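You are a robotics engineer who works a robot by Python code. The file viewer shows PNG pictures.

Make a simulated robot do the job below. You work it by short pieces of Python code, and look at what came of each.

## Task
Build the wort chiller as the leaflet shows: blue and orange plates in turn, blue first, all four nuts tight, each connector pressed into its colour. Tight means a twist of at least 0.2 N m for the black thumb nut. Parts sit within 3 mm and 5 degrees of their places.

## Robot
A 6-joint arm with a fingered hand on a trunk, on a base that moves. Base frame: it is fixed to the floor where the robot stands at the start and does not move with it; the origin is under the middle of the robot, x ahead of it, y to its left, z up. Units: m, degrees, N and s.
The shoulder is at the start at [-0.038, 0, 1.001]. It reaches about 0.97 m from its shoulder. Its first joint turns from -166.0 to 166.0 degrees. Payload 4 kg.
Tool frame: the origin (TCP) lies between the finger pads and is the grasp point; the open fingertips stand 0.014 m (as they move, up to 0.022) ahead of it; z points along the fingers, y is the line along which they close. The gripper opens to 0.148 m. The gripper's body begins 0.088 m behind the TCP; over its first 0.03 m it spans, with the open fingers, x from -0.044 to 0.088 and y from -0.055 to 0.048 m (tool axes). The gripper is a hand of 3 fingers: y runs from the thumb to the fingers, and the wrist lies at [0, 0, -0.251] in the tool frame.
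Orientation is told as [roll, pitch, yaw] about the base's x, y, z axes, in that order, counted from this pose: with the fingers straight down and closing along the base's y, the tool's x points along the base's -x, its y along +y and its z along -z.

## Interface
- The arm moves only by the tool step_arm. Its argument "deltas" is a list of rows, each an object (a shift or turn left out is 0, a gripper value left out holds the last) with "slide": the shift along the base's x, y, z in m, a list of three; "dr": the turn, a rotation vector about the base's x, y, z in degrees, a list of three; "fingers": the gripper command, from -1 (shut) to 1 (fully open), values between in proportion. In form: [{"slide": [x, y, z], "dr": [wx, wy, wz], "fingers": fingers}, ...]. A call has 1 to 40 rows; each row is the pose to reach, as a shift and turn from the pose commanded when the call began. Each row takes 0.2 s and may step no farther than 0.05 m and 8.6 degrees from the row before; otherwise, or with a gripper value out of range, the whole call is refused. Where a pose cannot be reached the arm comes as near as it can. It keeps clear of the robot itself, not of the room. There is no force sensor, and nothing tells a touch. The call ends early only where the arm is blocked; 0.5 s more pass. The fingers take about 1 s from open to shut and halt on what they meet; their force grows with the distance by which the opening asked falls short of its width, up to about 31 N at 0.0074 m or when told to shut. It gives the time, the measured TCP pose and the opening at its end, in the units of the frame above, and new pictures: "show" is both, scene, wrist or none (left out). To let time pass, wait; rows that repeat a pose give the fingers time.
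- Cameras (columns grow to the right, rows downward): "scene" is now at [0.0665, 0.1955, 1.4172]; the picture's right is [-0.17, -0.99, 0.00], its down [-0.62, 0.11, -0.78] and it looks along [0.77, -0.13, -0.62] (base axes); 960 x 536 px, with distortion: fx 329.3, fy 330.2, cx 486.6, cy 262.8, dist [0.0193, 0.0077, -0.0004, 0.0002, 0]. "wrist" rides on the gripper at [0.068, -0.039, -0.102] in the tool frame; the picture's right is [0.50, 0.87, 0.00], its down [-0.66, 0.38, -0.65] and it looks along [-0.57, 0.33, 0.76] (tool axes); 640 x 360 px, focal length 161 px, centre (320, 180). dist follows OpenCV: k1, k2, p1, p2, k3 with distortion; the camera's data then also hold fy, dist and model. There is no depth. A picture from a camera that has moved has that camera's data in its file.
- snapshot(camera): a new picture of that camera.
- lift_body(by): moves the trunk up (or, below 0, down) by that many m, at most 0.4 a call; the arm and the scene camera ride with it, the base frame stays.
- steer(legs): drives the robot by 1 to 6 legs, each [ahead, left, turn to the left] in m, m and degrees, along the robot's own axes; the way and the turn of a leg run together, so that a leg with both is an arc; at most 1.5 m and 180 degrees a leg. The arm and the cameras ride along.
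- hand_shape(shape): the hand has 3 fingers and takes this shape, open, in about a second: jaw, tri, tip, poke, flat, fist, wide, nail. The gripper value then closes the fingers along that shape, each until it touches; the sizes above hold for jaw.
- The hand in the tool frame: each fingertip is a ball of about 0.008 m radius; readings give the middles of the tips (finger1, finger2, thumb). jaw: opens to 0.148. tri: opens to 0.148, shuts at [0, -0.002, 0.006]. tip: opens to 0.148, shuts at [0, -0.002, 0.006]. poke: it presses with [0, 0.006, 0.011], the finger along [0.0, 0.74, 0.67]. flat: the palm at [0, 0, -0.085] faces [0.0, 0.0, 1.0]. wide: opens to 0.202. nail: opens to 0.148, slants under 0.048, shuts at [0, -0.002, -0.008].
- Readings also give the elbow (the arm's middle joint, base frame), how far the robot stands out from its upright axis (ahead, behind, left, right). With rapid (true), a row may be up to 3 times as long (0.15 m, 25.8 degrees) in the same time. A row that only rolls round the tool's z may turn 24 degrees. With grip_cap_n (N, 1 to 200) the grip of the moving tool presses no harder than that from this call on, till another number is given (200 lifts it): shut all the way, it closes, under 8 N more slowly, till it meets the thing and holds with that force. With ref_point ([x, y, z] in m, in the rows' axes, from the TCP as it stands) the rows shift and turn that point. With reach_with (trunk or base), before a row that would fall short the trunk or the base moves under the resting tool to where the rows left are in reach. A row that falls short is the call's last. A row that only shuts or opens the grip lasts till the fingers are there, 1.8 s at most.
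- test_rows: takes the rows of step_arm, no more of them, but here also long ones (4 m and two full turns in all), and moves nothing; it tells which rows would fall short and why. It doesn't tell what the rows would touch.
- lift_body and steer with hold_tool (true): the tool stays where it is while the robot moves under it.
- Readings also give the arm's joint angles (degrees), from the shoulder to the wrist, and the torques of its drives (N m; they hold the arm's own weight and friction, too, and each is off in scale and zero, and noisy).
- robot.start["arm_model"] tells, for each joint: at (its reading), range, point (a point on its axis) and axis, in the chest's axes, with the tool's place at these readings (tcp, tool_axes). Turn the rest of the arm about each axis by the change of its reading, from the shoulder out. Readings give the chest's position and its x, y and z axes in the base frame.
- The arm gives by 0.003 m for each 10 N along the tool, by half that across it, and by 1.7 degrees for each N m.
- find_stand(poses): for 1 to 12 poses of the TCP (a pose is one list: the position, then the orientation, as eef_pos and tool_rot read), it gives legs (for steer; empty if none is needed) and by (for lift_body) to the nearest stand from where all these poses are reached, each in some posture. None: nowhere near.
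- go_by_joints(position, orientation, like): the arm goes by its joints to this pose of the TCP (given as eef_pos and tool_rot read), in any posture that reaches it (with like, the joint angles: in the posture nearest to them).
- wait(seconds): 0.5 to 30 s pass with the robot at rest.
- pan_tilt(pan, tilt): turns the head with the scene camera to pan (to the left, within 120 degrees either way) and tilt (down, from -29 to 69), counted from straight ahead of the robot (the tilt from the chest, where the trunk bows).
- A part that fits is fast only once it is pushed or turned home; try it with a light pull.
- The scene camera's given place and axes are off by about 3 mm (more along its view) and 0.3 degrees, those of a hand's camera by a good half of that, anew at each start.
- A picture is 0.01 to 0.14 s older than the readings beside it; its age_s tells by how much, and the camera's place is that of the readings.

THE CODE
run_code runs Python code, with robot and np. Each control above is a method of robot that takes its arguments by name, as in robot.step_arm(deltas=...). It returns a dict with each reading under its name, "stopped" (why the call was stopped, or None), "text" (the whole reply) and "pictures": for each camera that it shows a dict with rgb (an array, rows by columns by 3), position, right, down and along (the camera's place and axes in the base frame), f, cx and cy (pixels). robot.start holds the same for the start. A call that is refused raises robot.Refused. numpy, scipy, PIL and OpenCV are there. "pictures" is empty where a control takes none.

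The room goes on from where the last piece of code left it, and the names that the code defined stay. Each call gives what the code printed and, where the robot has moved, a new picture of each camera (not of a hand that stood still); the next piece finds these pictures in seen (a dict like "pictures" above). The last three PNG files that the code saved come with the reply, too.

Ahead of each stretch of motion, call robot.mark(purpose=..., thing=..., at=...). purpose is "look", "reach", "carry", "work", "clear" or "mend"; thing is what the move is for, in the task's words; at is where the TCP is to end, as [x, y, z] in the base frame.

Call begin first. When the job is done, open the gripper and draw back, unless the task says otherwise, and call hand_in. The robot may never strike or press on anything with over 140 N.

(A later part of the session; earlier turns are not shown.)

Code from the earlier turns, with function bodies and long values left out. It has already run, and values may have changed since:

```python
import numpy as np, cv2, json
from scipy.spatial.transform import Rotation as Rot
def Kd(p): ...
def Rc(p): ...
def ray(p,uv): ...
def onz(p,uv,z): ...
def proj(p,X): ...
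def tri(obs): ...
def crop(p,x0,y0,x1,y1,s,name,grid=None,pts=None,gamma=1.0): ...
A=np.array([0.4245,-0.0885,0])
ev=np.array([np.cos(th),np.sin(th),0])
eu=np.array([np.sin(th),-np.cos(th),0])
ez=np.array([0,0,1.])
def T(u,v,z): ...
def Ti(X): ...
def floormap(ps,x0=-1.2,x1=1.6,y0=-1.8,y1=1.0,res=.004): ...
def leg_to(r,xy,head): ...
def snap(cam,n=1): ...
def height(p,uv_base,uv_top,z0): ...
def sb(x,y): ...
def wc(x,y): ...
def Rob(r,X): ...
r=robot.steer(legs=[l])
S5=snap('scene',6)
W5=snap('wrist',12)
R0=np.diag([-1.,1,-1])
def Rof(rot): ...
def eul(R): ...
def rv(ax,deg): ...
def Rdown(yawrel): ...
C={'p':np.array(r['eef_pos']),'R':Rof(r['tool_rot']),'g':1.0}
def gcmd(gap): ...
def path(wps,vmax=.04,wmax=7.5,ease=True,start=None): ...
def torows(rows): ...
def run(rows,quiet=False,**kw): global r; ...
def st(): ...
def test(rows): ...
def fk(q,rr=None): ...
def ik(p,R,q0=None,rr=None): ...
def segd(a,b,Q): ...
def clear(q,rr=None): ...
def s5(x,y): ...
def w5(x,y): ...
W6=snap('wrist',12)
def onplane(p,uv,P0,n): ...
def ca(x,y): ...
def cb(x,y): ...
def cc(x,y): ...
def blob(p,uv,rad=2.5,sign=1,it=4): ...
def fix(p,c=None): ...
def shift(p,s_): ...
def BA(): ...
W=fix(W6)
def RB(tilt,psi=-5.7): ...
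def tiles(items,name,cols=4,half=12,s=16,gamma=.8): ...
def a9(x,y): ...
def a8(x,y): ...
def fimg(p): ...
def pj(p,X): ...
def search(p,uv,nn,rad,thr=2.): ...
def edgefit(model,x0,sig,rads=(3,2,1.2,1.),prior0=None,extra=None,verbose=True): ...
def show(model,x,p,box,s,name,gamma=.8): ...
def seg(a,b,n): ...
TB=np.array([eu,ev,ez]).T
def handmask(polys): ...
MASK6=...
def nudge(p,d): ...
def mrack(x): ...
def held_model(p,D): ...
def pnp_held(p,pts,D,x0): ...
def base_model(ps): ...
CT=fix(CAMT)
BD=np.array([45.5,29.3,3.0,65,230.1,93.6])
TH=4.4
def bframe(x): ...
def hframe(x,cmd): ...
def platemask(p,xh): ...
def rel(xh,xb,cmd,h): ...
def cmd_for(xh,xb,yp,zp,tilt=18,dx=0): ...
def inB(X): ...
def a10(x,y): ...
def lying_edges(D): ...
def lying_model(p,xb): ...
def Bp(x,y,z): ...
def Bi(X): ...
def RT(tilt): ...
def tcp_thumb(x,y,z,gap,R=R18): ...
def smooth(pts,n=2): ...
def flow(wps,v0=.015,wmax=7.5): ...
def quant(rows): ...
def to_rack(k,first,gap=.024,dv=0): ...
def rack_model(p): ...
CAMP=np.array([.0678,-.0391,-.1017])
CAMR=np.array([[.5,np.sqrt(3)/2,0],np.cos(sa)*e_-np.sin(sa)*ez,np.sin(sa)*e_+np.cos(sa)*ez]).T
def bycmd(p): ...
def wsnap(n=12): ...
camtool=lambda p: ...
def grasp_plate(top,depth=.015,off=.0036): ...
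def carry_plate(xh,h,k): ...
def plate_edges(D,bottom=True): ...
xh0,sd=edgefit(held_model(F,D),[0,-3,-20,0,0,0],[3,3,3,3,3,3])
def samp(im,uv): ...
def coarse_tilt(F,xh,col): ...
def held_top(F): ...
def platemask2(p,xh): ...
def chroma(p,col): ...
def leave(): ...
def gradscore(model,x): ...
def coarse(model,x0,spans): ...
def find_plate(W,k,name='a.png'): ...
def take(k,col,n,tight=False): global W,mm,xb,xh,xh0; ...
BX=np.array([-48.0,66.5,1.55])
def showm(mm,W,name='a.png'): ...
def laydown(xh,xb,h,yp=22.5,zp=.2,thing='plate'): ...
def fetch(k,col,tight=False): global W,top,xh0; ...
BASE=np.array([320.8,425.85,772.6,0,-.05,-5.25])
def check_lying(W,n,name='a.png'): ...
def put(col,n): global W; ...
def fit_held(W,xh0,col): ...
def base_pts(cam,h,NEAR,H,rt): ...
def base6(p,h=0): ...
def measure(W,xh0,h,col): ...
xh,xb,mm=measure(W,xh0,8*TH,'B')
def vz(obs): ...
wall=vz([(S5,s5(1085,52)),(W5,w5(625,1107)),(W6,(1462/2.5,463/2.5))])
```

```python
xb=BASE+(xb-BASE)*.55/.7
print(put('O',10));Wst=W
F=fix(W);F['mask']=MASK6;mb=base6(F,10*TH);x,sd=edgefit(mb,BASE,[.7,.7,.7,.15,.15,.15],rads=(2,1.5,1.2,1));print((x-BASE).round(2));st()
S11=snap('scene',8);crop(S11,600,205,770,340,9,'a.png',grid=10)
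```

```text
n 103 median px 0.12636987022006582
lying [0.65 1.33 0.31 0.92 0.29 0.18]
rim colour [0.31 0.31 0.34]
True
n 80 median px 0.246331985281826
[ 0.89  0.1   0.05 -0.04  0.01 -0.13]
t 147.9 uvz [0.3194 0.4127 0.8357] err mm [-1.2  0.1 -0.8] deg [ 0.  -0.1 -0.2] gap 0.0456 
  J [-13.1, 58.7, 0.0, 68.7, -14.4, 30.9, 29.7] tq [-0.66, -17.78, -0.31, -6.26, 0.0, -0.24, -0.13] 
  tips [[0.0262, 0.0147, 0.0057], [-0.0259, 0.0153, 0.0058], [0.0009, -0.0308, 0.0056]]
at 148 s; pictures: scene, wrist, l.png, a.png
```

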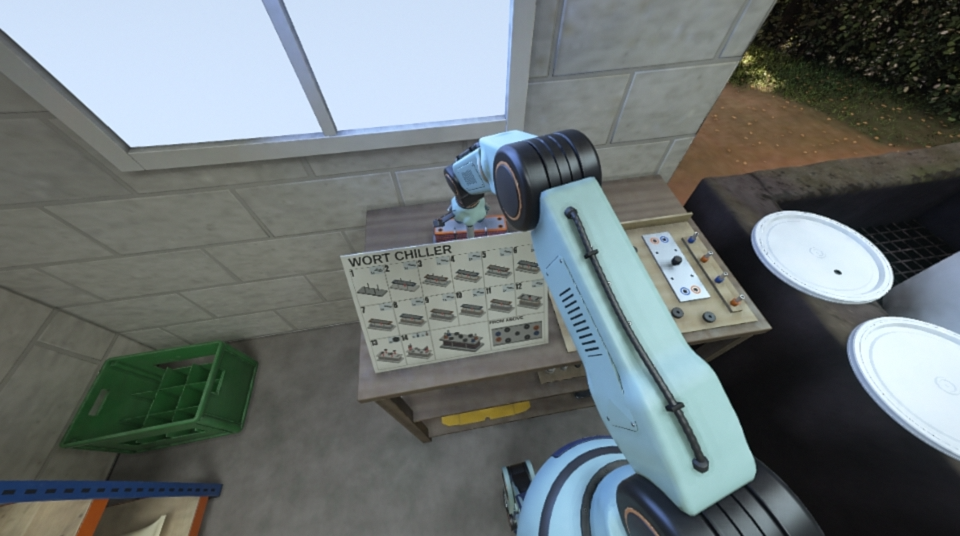

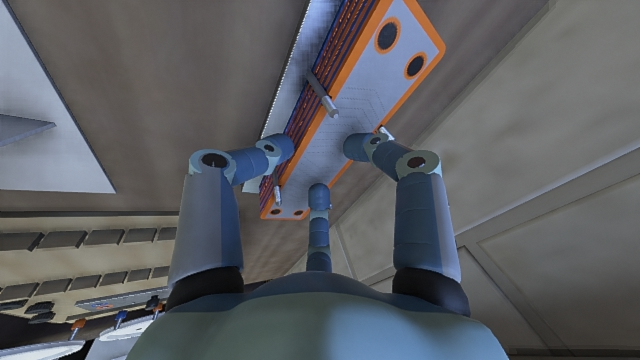

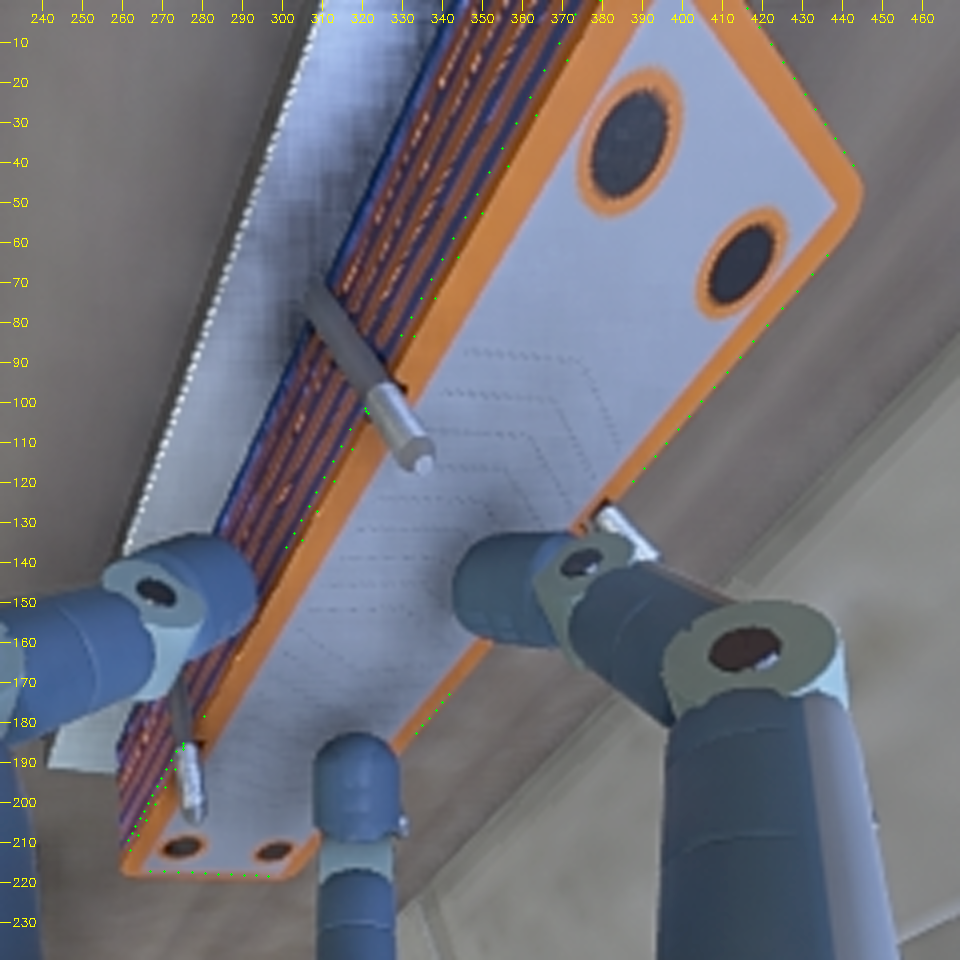

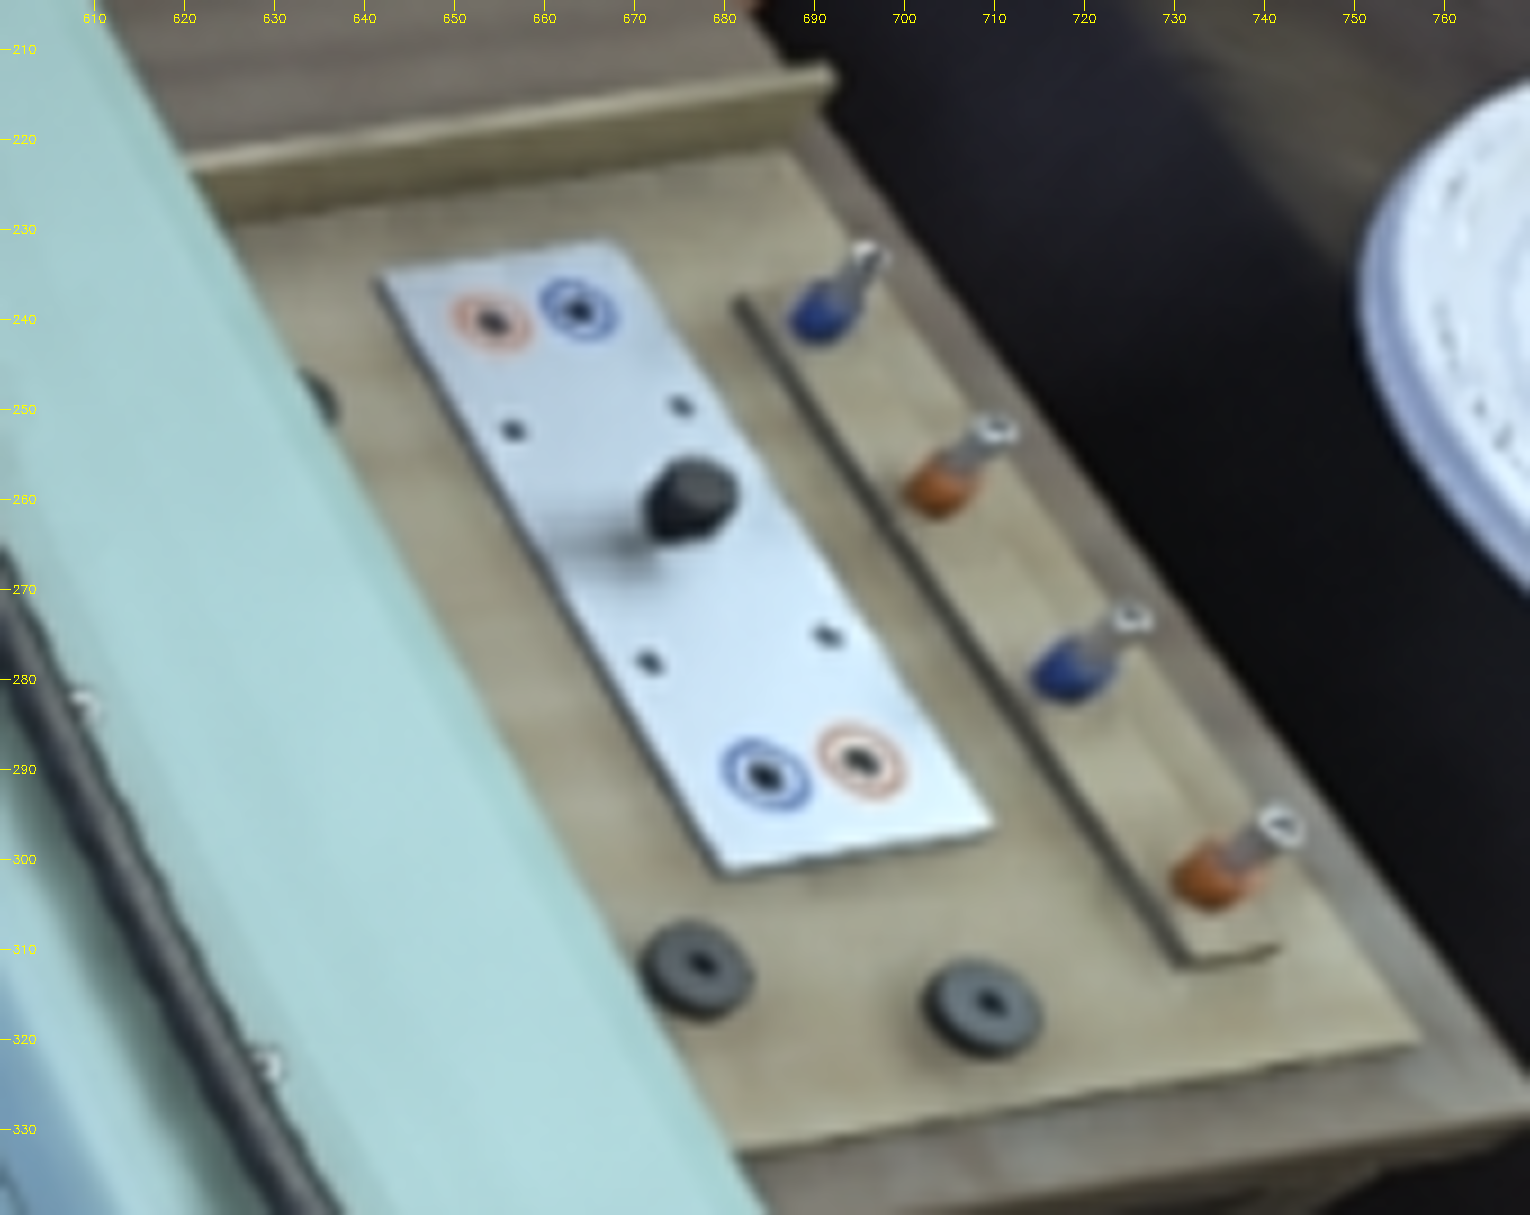

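```python
def s11(x,y): return (600+x/9-.5,205+y/9-.5)
Q=fix(S11);Q5=fix(W5)
crop(W5,125,5,220,110,12,'b.png',grid=10)
COV=np.array([.8735,.2152,.771])
for z in (.785,.79,.795,.80): print(z,pj(Q5,T(COV[0],COV[1],z)).round(1),proj(Q,T(COV[0],COV[1],z)).round(1))
print(s11(700,482))
RC=Rdown(-120)
ph=T(COV[0],COV[1],.842);gc=gcmd(.052)
rows=quant(flow(leave()+[(T(.60,.36,.89),RB(6,-15),gc,.048,.08),(ph+[0,0,.03],RC,gc,.035,.025),(ph,RC,gc,.012)]))
print(len(rows),test(rows))
robot.mark(purpose="reach",thing="cover",at=list(T(COV[0],COV[1],.79)))
run(rows)
Wc=wsnap()
crop(Wc,140,0,500,260,4.5,'a.png',grid=10,gamma=.9)
```

```text
0.785 [[184.1  56.4]] [675.4 260.7]
0.79 [[183.   56.6]] [676.3 259.6]
0.795 [[181.8  56.7]] [677.1 258.6]
0.8 [[180.6  56.8]] [678.  257.5]
(677.2777777777778, 258.05555555555554)
18 every row is in reach

t 151.9 uvz [0.8726 0.2148 0.841 ] err mm [-0.9 -0.4 -1. ] deg [0.1 0.2 0. ] gap 0.0522 
  J [40.2, 60.7, 0.0, 63.4, 4.9, 51.6, -13.2] tq [0.55, -18.15, -0.34, -6.0, -0.08, -0.11, -0.05] 
  tips [[0.0291, 0.0169, 0.0065], [-0.0295, 0.017, 0.0063], [0.0004, -0.0345, 0.0059]]
at 152 s; pictures: scene, wrist, b.png, a.png
```

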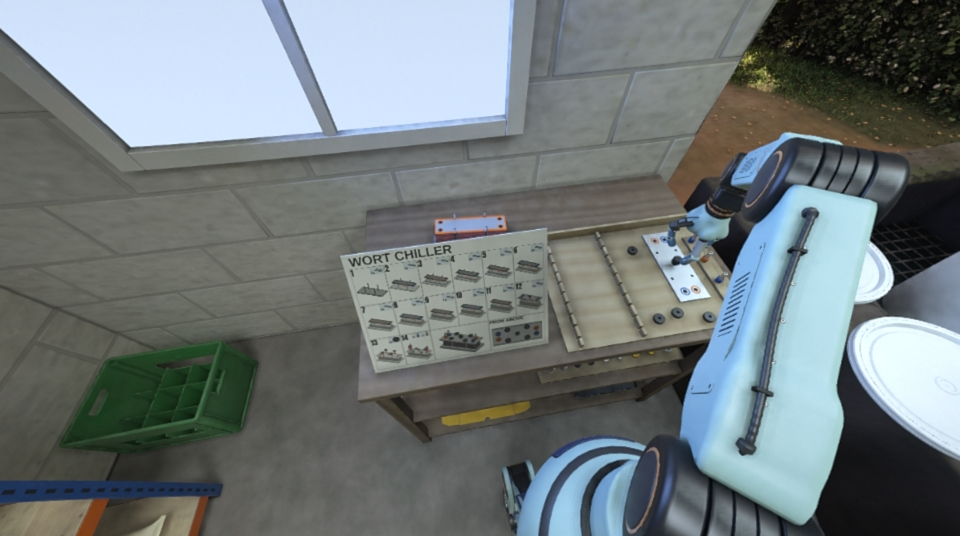

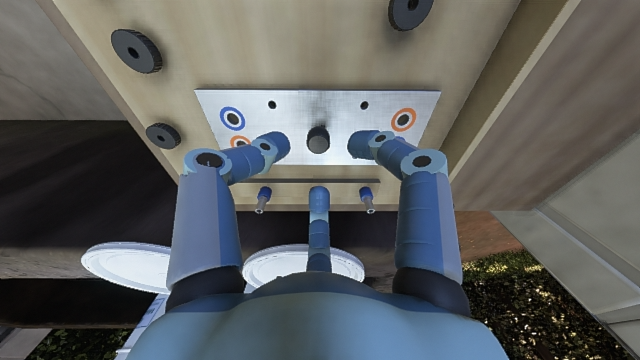

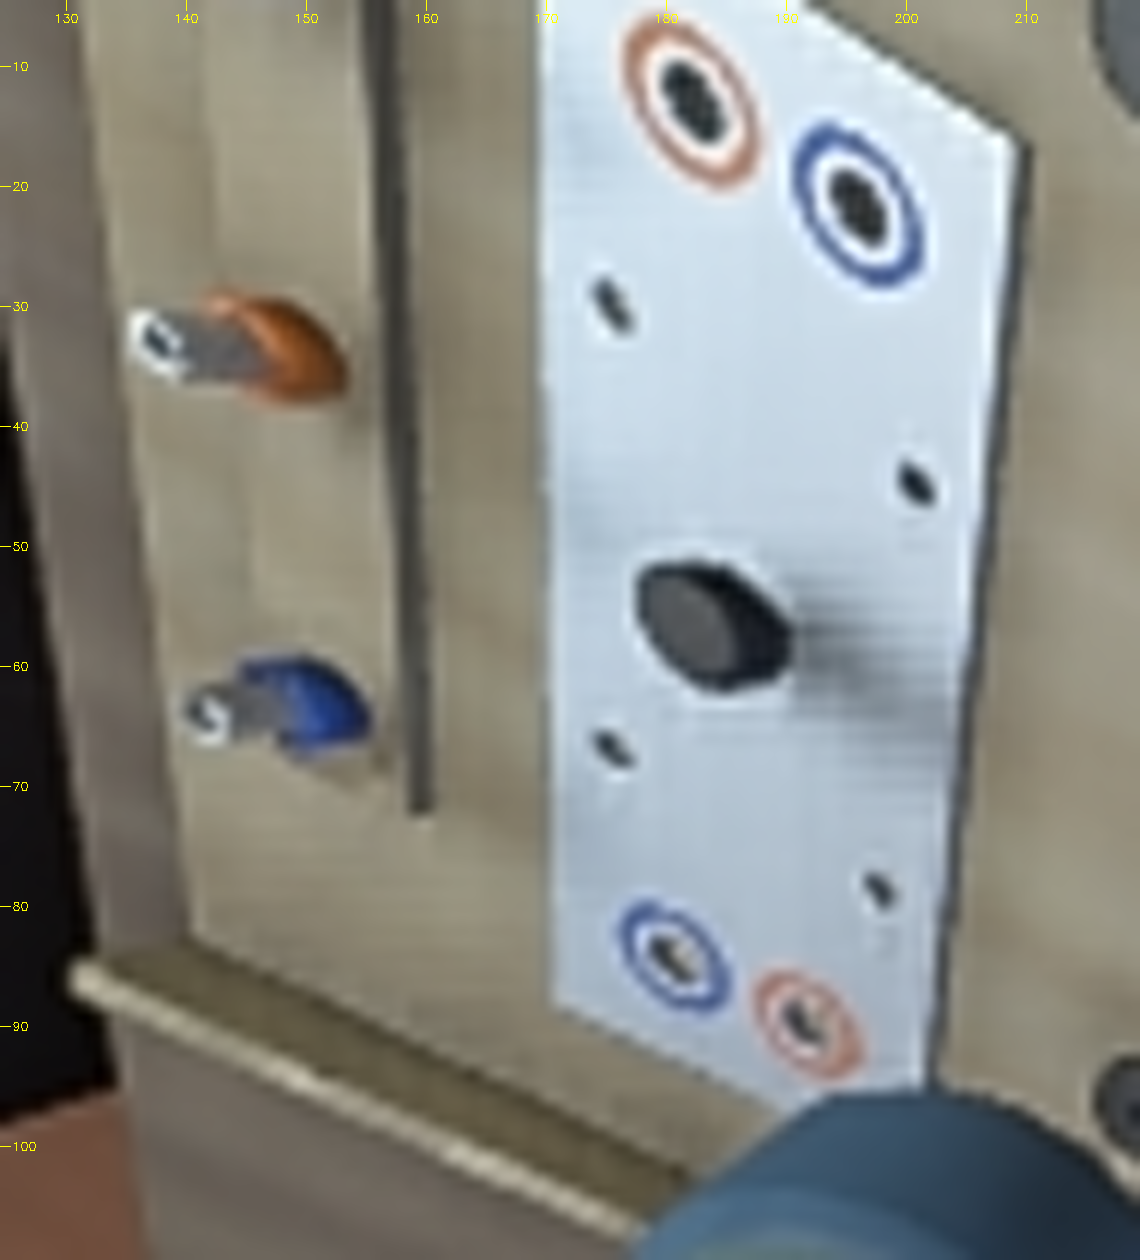

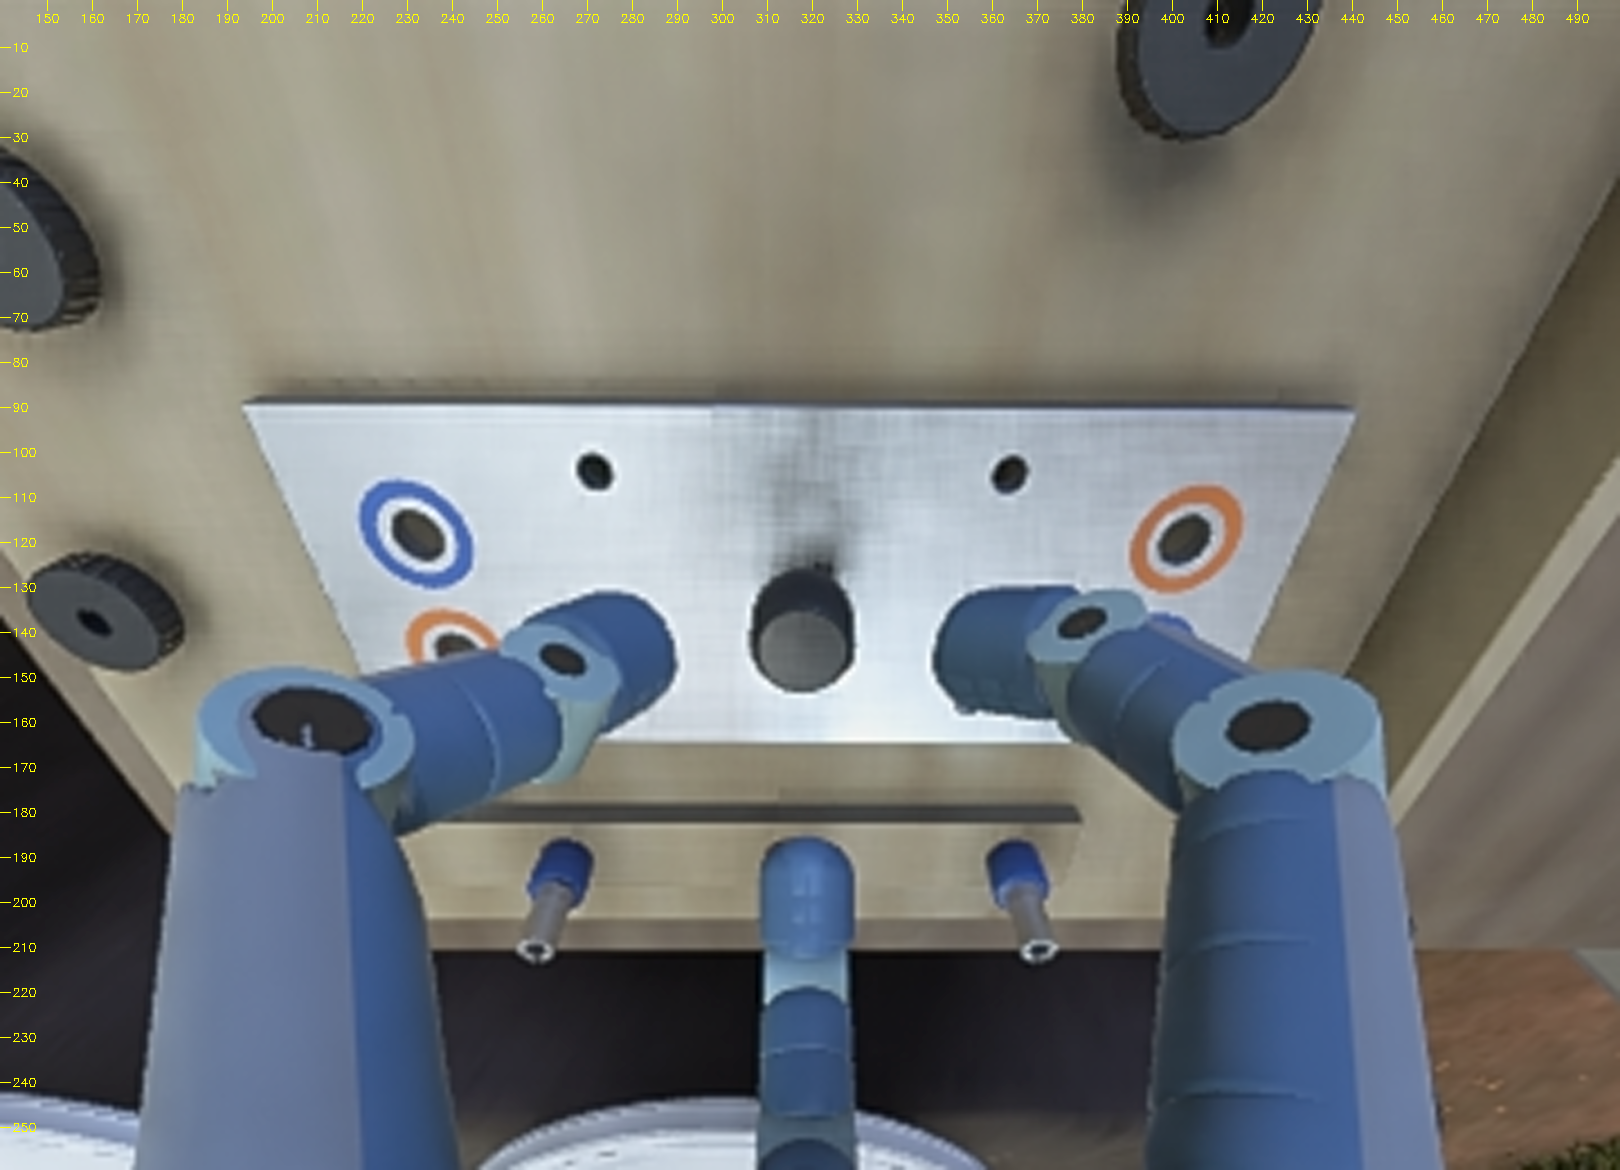

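```python
def circ(c,r_,n=16):
    an=np.arange(n)*2*np.pi/n;return np.array(c,float)+r_*np.c_[np.cos(an),np.sin(an),0*an],np.c_[-np.sin(an),np.cos(an),0*an]
def cover_pts(d):
    CL,CW,hr,px,py,pr,ro=d;a,b=BD[:2]
    E=[seg((-CL/2+2,s_*CW/2,0),(CL/2-2,s_*CW/2,0),36) for s_ in(-1,1)]+[seg((s_*CL/2,-CW/2+2,0),(s_*CL/2,CW/2-2,0),16) for s_ in(-1,1)]
    for sx in(-1,1):
        for sy in(-1,1): E+=[circ((sx*a,sy*b,0),hr,12),circ((sx*px,sy*py,0),pr,12),circ((sx*px,sy*py,0),ro,20)]
    return np.vstack([e[0] for e in E])*1e-3,np.vstack([e[1] for e in E])
def cover_model(p):
    def m(x):
        P,Tn=cover_pts(x[6:] if len(x)>6 else CD);c,R=bframe(x);return [(p,c+P@R.T,Tn@R.T,1)]
    return m
def automask(W,grow=2):
    """the hand's own outline, from the fingertip readings"""
    m=np.zeros((360,640),np.uint8)
    for t_ in W['tips']:
        rho=np.hypot(t_[0],t_[1]);d=np.array([t_[0],t_[1],0])/rho;rr=rho*1e3
        dj=np.interp(rr,[5,10,21,30,82],[17.5,22,30.8,38.5,79]);kn=np.interp(rr,[5,10,21,34,82],[42,45.3,52,55.5,66]);kz=np.interp(rr,[5,21,82],[-37,-39.5,-47])
        ch=[(np.array(t_),.0098),(d*dj*1e-3+[0,0,-.011],.0125),(d*kn*1e-3+[0,0,kz*1e-3],.0135),(d*.038+[0,0,-.088],.014)]
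        for (a,ra),(b,rb) in zip(ch,ch[1:]):
            for t in np.linspace(0,1,14):
                c=a+(b-a)*t;rad=ra+(rb-ra)*t;v=c-CT['position'];v/=np.linalg.norm(v);e1=np.cross(v,[0,1,.3]);e1/=np.linalg.norm(e1);e2=np.cross(v,e1)
                an=np.arange(16)*np.pi/8;pts=pj(CT,c+rad*(np.cos(an)[:,None]*e1+np.sin(an)[:,None]*e2))
                cv2.fillConvexPoly(m,pts.round().astype(np.int32),1)
    m[268:]=1
    return cv2.dilate(m,np.ones((2*grow+1,2*grow+1),np.uint8)) if grow else m
F=fix(Wc);F['mask']=automask(Wc,1);mc=cover_model(F)
x0=np.r_[873.5,215.2,771,0,0,89.6,230,93,3.7,89,15.5,5.2,12]
x0=coarse(mc,x0,{0:np.arange(-3,3.1,1),1:np.arange(-3,3.1,1),2:np.arange(-3,3.1,1.5)})
xc,sd=edgefit(mc,x0,[2,2,2,.2,.2,1,4,4,1,2,1,1,1],rads=(4,3,2,1.2,1));print(xc.round(2),sd.round(2))
show(mc,xc,Wc,(180,70,460,220),6,'a.png')
cc_,Rcv=bframe(xc)
def ac(x,y): return (140+x/4.5-.5,y/4.5-.5)
for z in (.794,.796,.798): print(z,[Ti(onz(F,ac(*uv),z)) for uv in [(803,650),(756,650),(851,650),(803,692),(803,608)]])
```

```text
n 184 median px 0.11437907367639664
[872.22 215.4  774.53   0.     0.08  89.86 231.41  84.8    3.66  88.97  15.15   5.79  12.35] [0.12 0.07 0.27 0.15 0.08 0.03 0.4  0.17 0.06 0.15 0.07 0.07 0.05]
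0.794 [array([0.8752, 0.2156, 0.794 ]), array([0.8752, 0.2049, 0.794 ]), array([0.8751, 0.2265, 0.794 ]), array([0.8862, 0.2155, 0.794 ]), array([0.865 , 0.2156, 0.794 ])]
0.796 [array([0.8741, 0.2156, 0.796 ]), array([0.8741, 0.205 , 0.796 ]), array([0.8741, 0.2264, 0.796 ]), array([0.885 , 0.2156, 0.796 ]), array([0.8641, 0.2156, 0.796 ])]
0.798 [array([0.873 , 0.2156, 0.798 ]), array([0.8731, 0.2052, 0.798 ]), array([0.873 , 0.2262, 0.798 ]), array([0.8838, 0.2156, 0.798 ]), array([0.8631, 0.2156, 0.798 ])]
at 152 s; pictures: a.png
```

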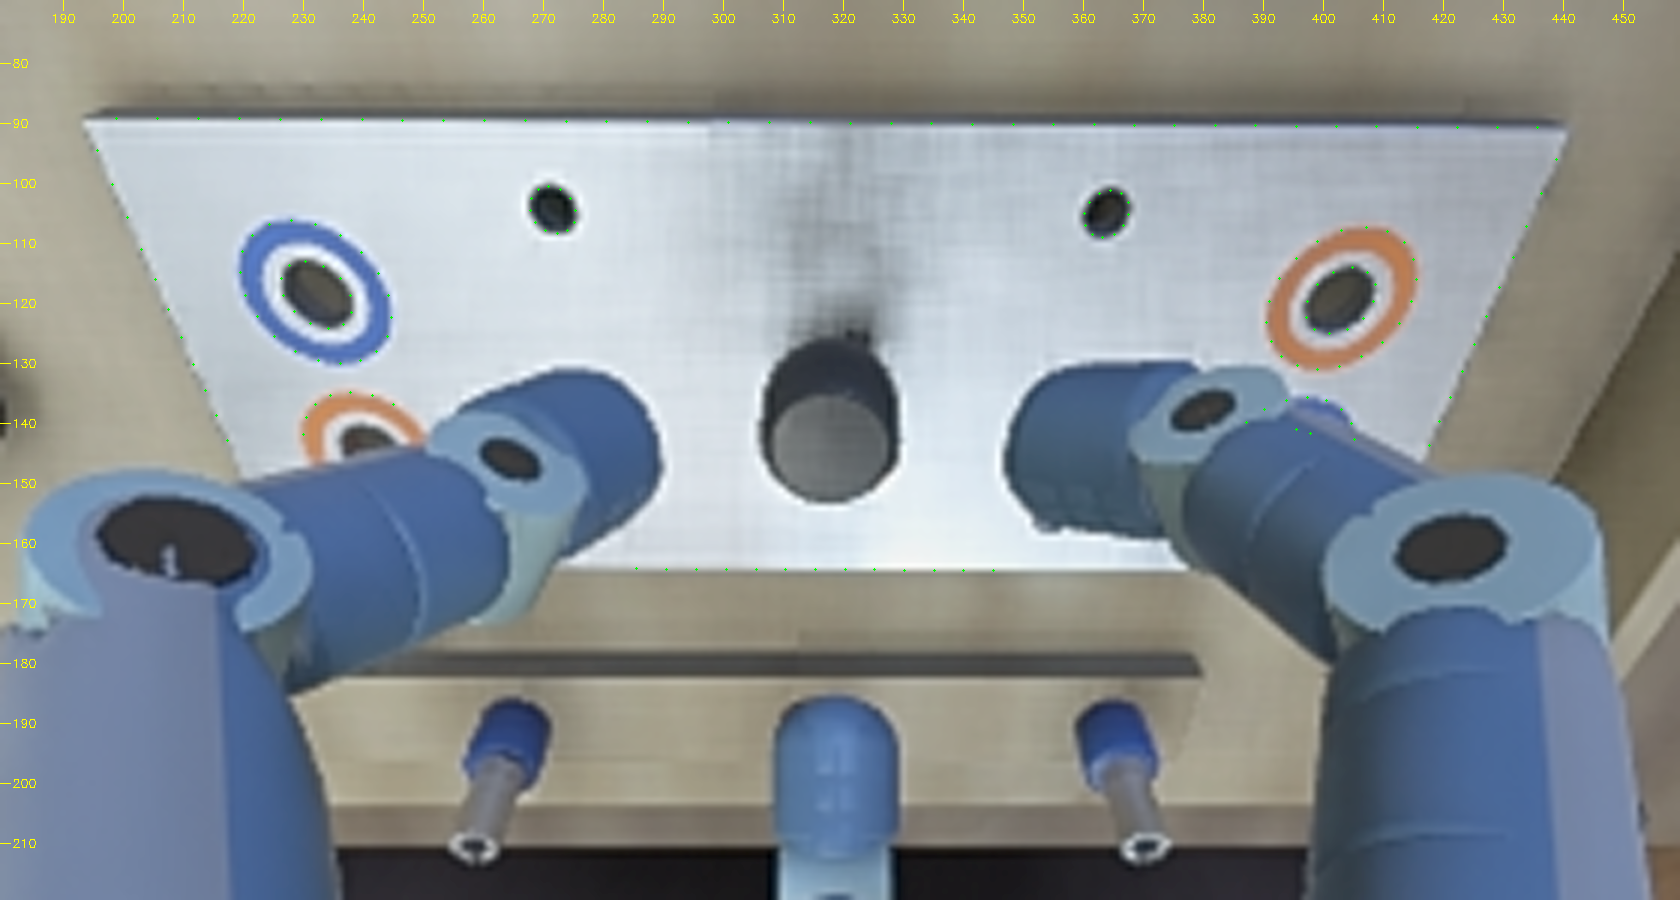

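```python
CD=xc[6:].copy()
pg=T(.8725,.2153,.7935)
robot.mark(purpose="reach",thing="cover",at=list(pg))
run(flow([(pg,RC,gcmd(.052),.012)])+[(pg,RC,-1.)],grip_cap_n=22)
Wc1=wsnap(8)
def cover_held(p):
    P,Tn=cover_pts(CD);pt,Rt=p['cmd']
    def m(x):
        c,R=chframe(x,p['cmd']);return [(p,c+P@R.T,Tn@R.T,1)]
    return m
def chframe(x,cmd):
    M=cmd[1]@R0;return cmd[0]+M@(np.array(x[:3])*1e-3),M@rv(ez,x[5])@Rot.from_rotvec(np.radians([x[3],x[4],0])).as_matrix()
def fit_cover(W,x0,name='a.png'):
    F=fix(W);F['mask']=automask(W,1);m=cover_held(F)
    x=coarse(m,x0,{0:np.arange(-2,2.1,1),1:np.arange(-2,2.1,1),2:np.arange(-3,3.1,1.5),5:np.arange(-2,2.1,1)})
    x=coarse(m,x,{3:np.arange(-4,4.1,1),4:np.arange(-3,3.1,.75),2:np.arange(-2,2.1,1)})
    x,sd=edgefit(m,x,[2,2,2,2,2,2],rads=(3,2,1.2,1));print('cover in hand',x.round(2),sd.round(2))
    if name: show(m,x,W,(130,60,510,240),4.5,name)
    return x
xch=fit_cover(Wc1,np.array([0,0,-19.5,0,0,119.9]),None)
robot.mark(purpose="carry",thing="cover",at=list(T(.86,.215,.86)))
run(flow([(pg+[0,0,.015],RC,-1,.014,.005),(T(.86,.215,.86),RC,-1,.02)],v0=.006))
Wc2=wsnap(8);xch=fit_cover(Wc2,xch)
```

```text
t 154.8 uvz [0.8707 0.2162 0.7929] err mm [-1.8  0.9 -0.6] deg [ 0.1  0.  -0. ] gap 0.0213 
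  J [39.6, 65.8, 0.0, 61.3, 5.0, 48.6, -12.9] tq [1.01, -17.42, -0.36, -5.76, -0.09, 0.05, -0.09] 
  tips [[0.0127, 0.0083, 0.0065], [-0.0166, 0.0101, 0.0056], [0.0002, -0.021, 0.006]]
n 160 median px 0.1459403716688542
cover in hand [  1.56  -0.99 -20.01   0.44   0.09 119.86] [0.05 0.07 0.06 0.13 0.06 0.03]
t 156.3 uvz [0.8595 0.2176 0.8608] err mm [-0.5  2.6  0.8] deg [ 0.1  0.  -0. ] gap 0.02 
  J [39.1, 57.2, 0.0, 67.1, 4.8, 51.3, -12.1] tq [0.72, -18.89, -0.34, -7.06, -0.05, 0.02, -0.05] 
  tips [[0.0122, 0.0066, 0.0047], [-0.0151, 0.0084, 0.0048], [0.0004, -0.0161, 0.0051]]
n 161 median px 0.15224311735875928
cover in hand [  1.17  -0.2  -19.1    0.68  -0.6  120.43] [0.05 0.07 0.05 0.12 0.06 0.03]
at 156 s; pictures: scene, wrist, a.png
```

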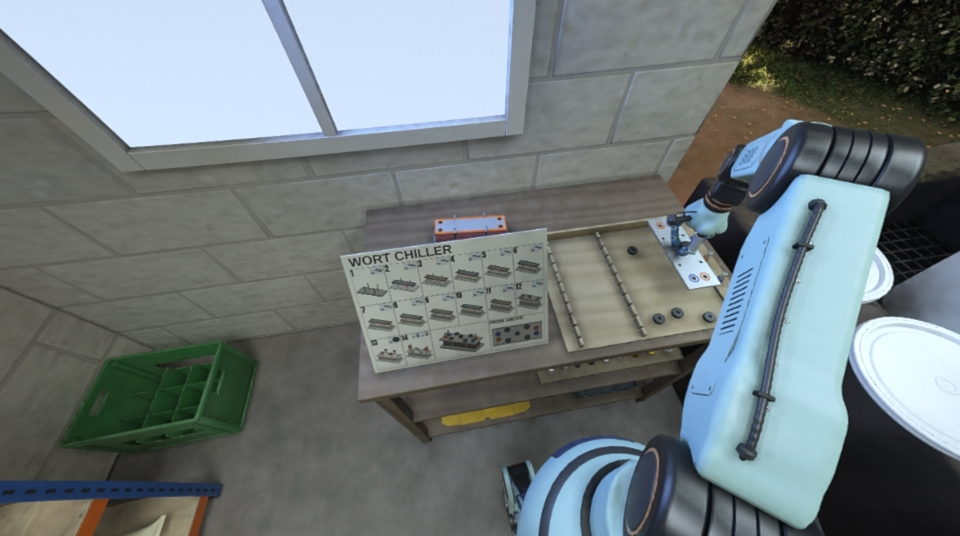

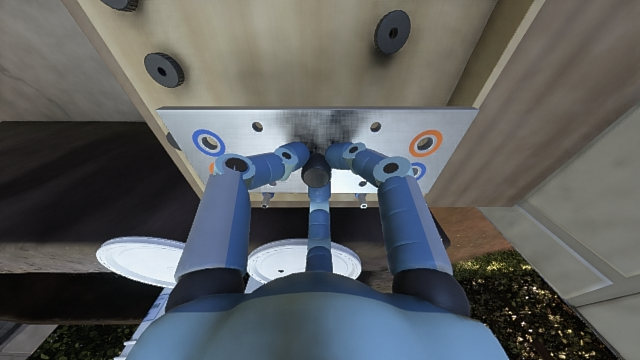

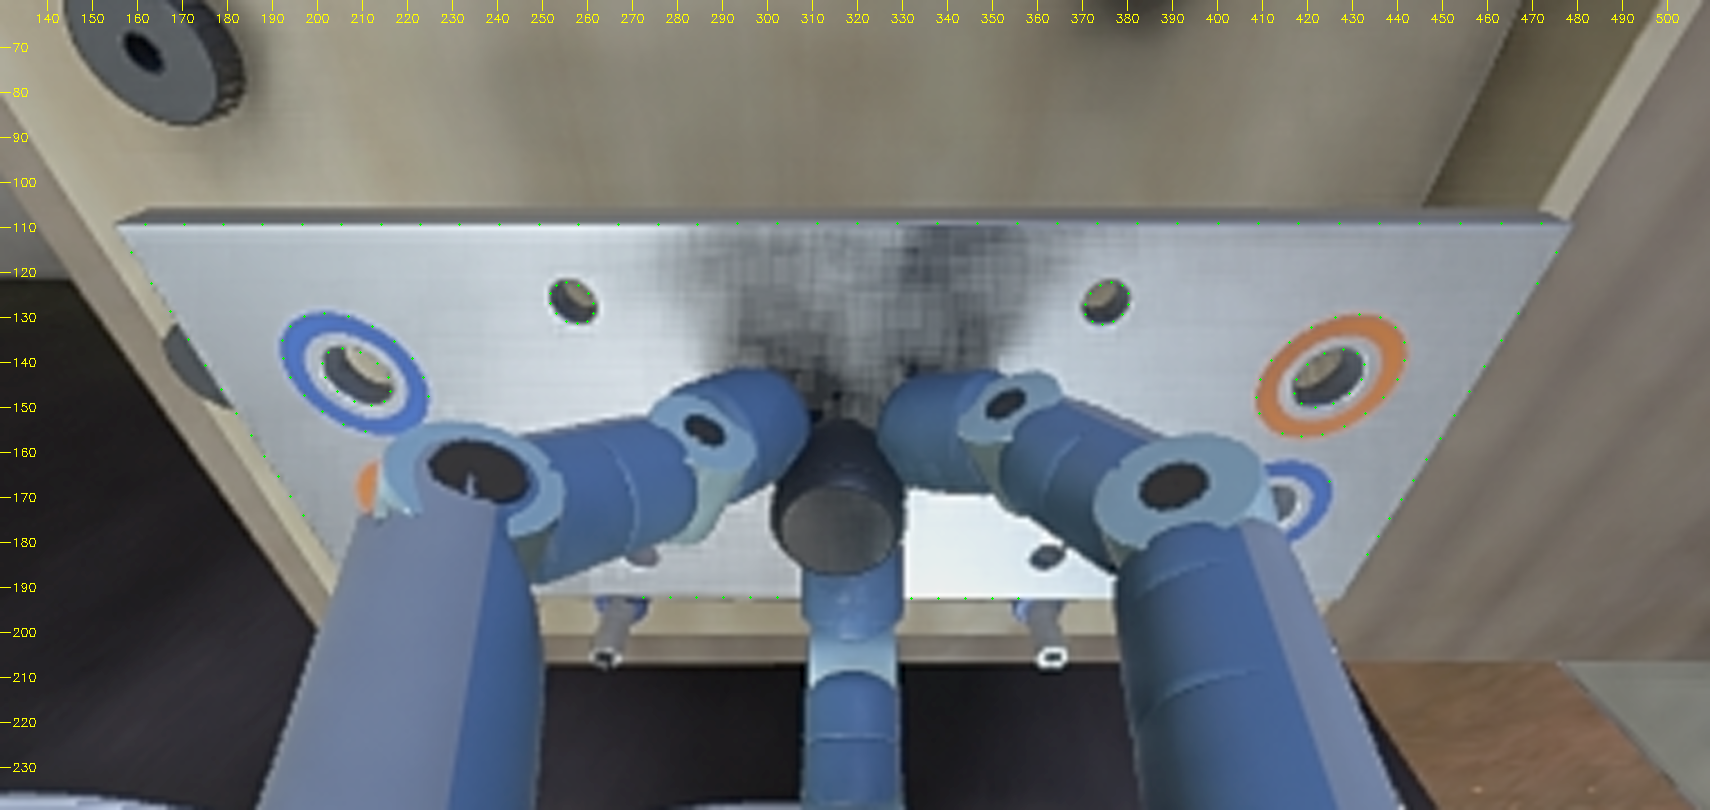

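```python
def cover_cmd(x,xb,z,dx=0,dy=0):
    """TCP command that puts the cover's top face z mm over the base plate, level and in line"""
    cb_,Rb=bframe(xb);Rh=rv(ez,x[5])@Rot.from_rotvec(np.radians([x[3],x[4],0])).as_matrix()
    for flip in (0,180):
        M=Rb@rv(ez,flip)@Rh.T
        if abs((eul(M@R0)[2]-46.6+35+180)%360-180)<60: break
    return cb_+Rb@np.array([dx,dy,z])*1e-3-M@(np.array(x[:3])*1e-3),M@R0
ph,Rh=cover_cmd(xch,BASE,86);print(Ti(ph),eul(Rh))
pm1=T(.455,.405,.888)
rows=flow([(T(.68,.34,.89),Rdown(-80),-1,.035,.08),(pm1,Rh,-1,.02)],v0=.012,wmax=7)
print(len(rows),test(rows))
robot.mark(purpose="carry",thing="cover",at=list(ph))
run(rows)
l=leg_to(r,T(.355,-.2665,0),46.6);print(l)
r=robot.steer(legs=[l]);print(r['text']);print(Ti(r['robot x, y, heading'][:2]+[0]),Ti(r['eef_pos']))
```

```text
[0.3196 0.4248 0.8777] [-0.2124 -0.9186 10.9205]
20 every row is in reach

t 160.8 uvz [0.4559 0.406  0.8886] err mm [0.9 1.  0.6] deg [-0.   0.  -0.4] gap 0.0194 
  J [-0.1, 61.1, 0.0, 50.7, -0.8, 61.8, -53.6] tq [-0.09, -20.84, -0.36, -7.68, 0.03, -0.16, -0.14] 
  tips [[0.0117, 0.008, 0.006], [-0.0148, 0.0102, 0.0053], [0.0004, -0.0161, 0.0051]]
[-0.0015763921049021076, 0.09979637675649203, 0.19999999999998863]
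time: 162.9
eef_pos: [0.9574, -0.0364, 0.8891]
tool_rot: [-0.2, -1.0, 10.7]
finger_gap: 0.0202
shape: jaw
fingertips: [[0.0121, 0.0085, 0.0052], [-0.0148, 0.0102, 0.0053], [0.0004, -0.0161, 0.0051]]
joint angles: [-0.1, 61.1, 0.0, 50.7, -0.7, 61.8, -53.6]
joint torques: [-0.39, -20.53, -0.27, -7.85, 0.0, -0.08, -0.11]
elbow: [0.7334, -0.2763, 1.2668]
trunk travel left (down, up): [-0.3, 0.017]
robot x, y, heading: [0.4966, -0.5224, 46.7]
stands out: [0.732, 0.26, 0.345, 0.26]
chest position: [0.468, -0.5571, 1.1558]
chest axes: [[0.6813, 0.7252, -0.0993], [-0.7288, 0.6847, 0.0], [0.068, 0.0723, 0.9951]]
head pan, tilt: [-10.0, 55.0]
[ 0.3505 -0.2657  0.    ] [0.3514 0.404  0.8891]
at 163 s; pictures: scene, wrist
```

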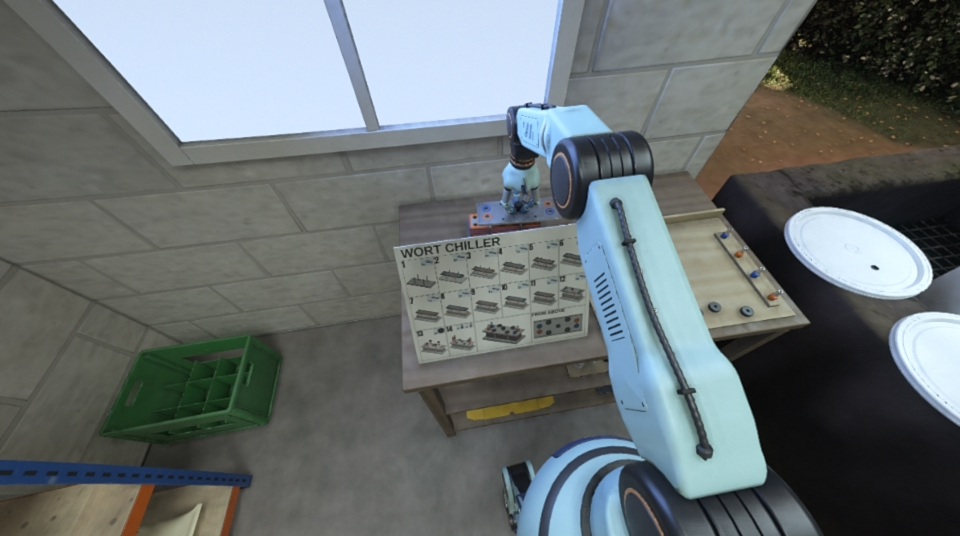

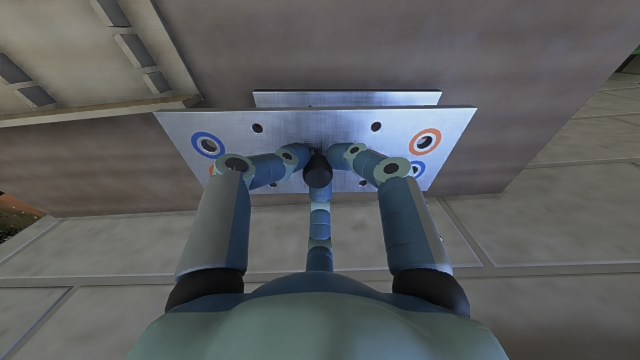

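```python
def resync():
    p=snap('wrist',1);Rm=Rof(r['tool_rot']);Rcam=Rc(p)@CAMR.T
    Rm=Rot.from_matrix([Rm,Rcam]).mean().as_matrix()
    C['R']=Rm;C['p']=(np.array(r['eef_pos'])+p['position']-Rm@CAMP)/2
resync();print(Ti(C['p']),eul(C['R']))
Wc3=wsnap(8);xch=fit_cover(Wc3,xch,None)
ph,Rh=cover_cmd(xch,BASE,80)
rows=flow([(ph+[0,0,.008],Rh,-1,.018,.005),(ph,Rh,-1,.008)],v0=.012);print(test(rows))
robot.mark(purpose="carry",thing="cover",at=list(ph))
run(rows)
Wc4=wsnap(12);xch=fit_cover(Wc4,xch,None)
crop(Wc4,200,60,440,200,7,'a.png',grid=10,gamma=.8,pts=pj(fix(Wc4),[Bp(sx*115,-46.8,0) for sx in(-1,1)]+[Bp(sx*45.5,-29.3,z) for sx in(-1,1) for z in (0,66.5)]));
```

```text
[0.3513 0.4039 0.8894] [-0.2097 -0.946  10.7081]
n 165 median px 0.13461955211657298
cover in hand [  1.01   0.25 -18.98   1.03   0.93 120.69] [0.05 0.07 0.05 0.12 0.06 0.03]
every row is in reach

t 164.2 uvz [0.3206 0.4238 0.8691] err mm [ 0.  -0.8 -2.5] deg [-0.1 -0.   0.2] gap 0.0198 
  J [-2.1, 67.6, 0.0, 40.1, 0.6, 65.5, -52.3] tq [-0.13, -21.44, -0.32, -7.95, 0.06, -0.16, -0.15] 
  tips [[0.0121, 0.0085, 0.0052], [-0.0148, 0.0102, 0.0053], [0.0004, -0.0161, 0.0051]]
n 166 median px 0.12366008787131971
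cover in hand [  0.98   0.31 -19.15   0.72   0.39 120.53] [0.04 0.06 0.05 0.12 0.05 0.03]
at 164 s; pictures: scene, wrist, a.png
```

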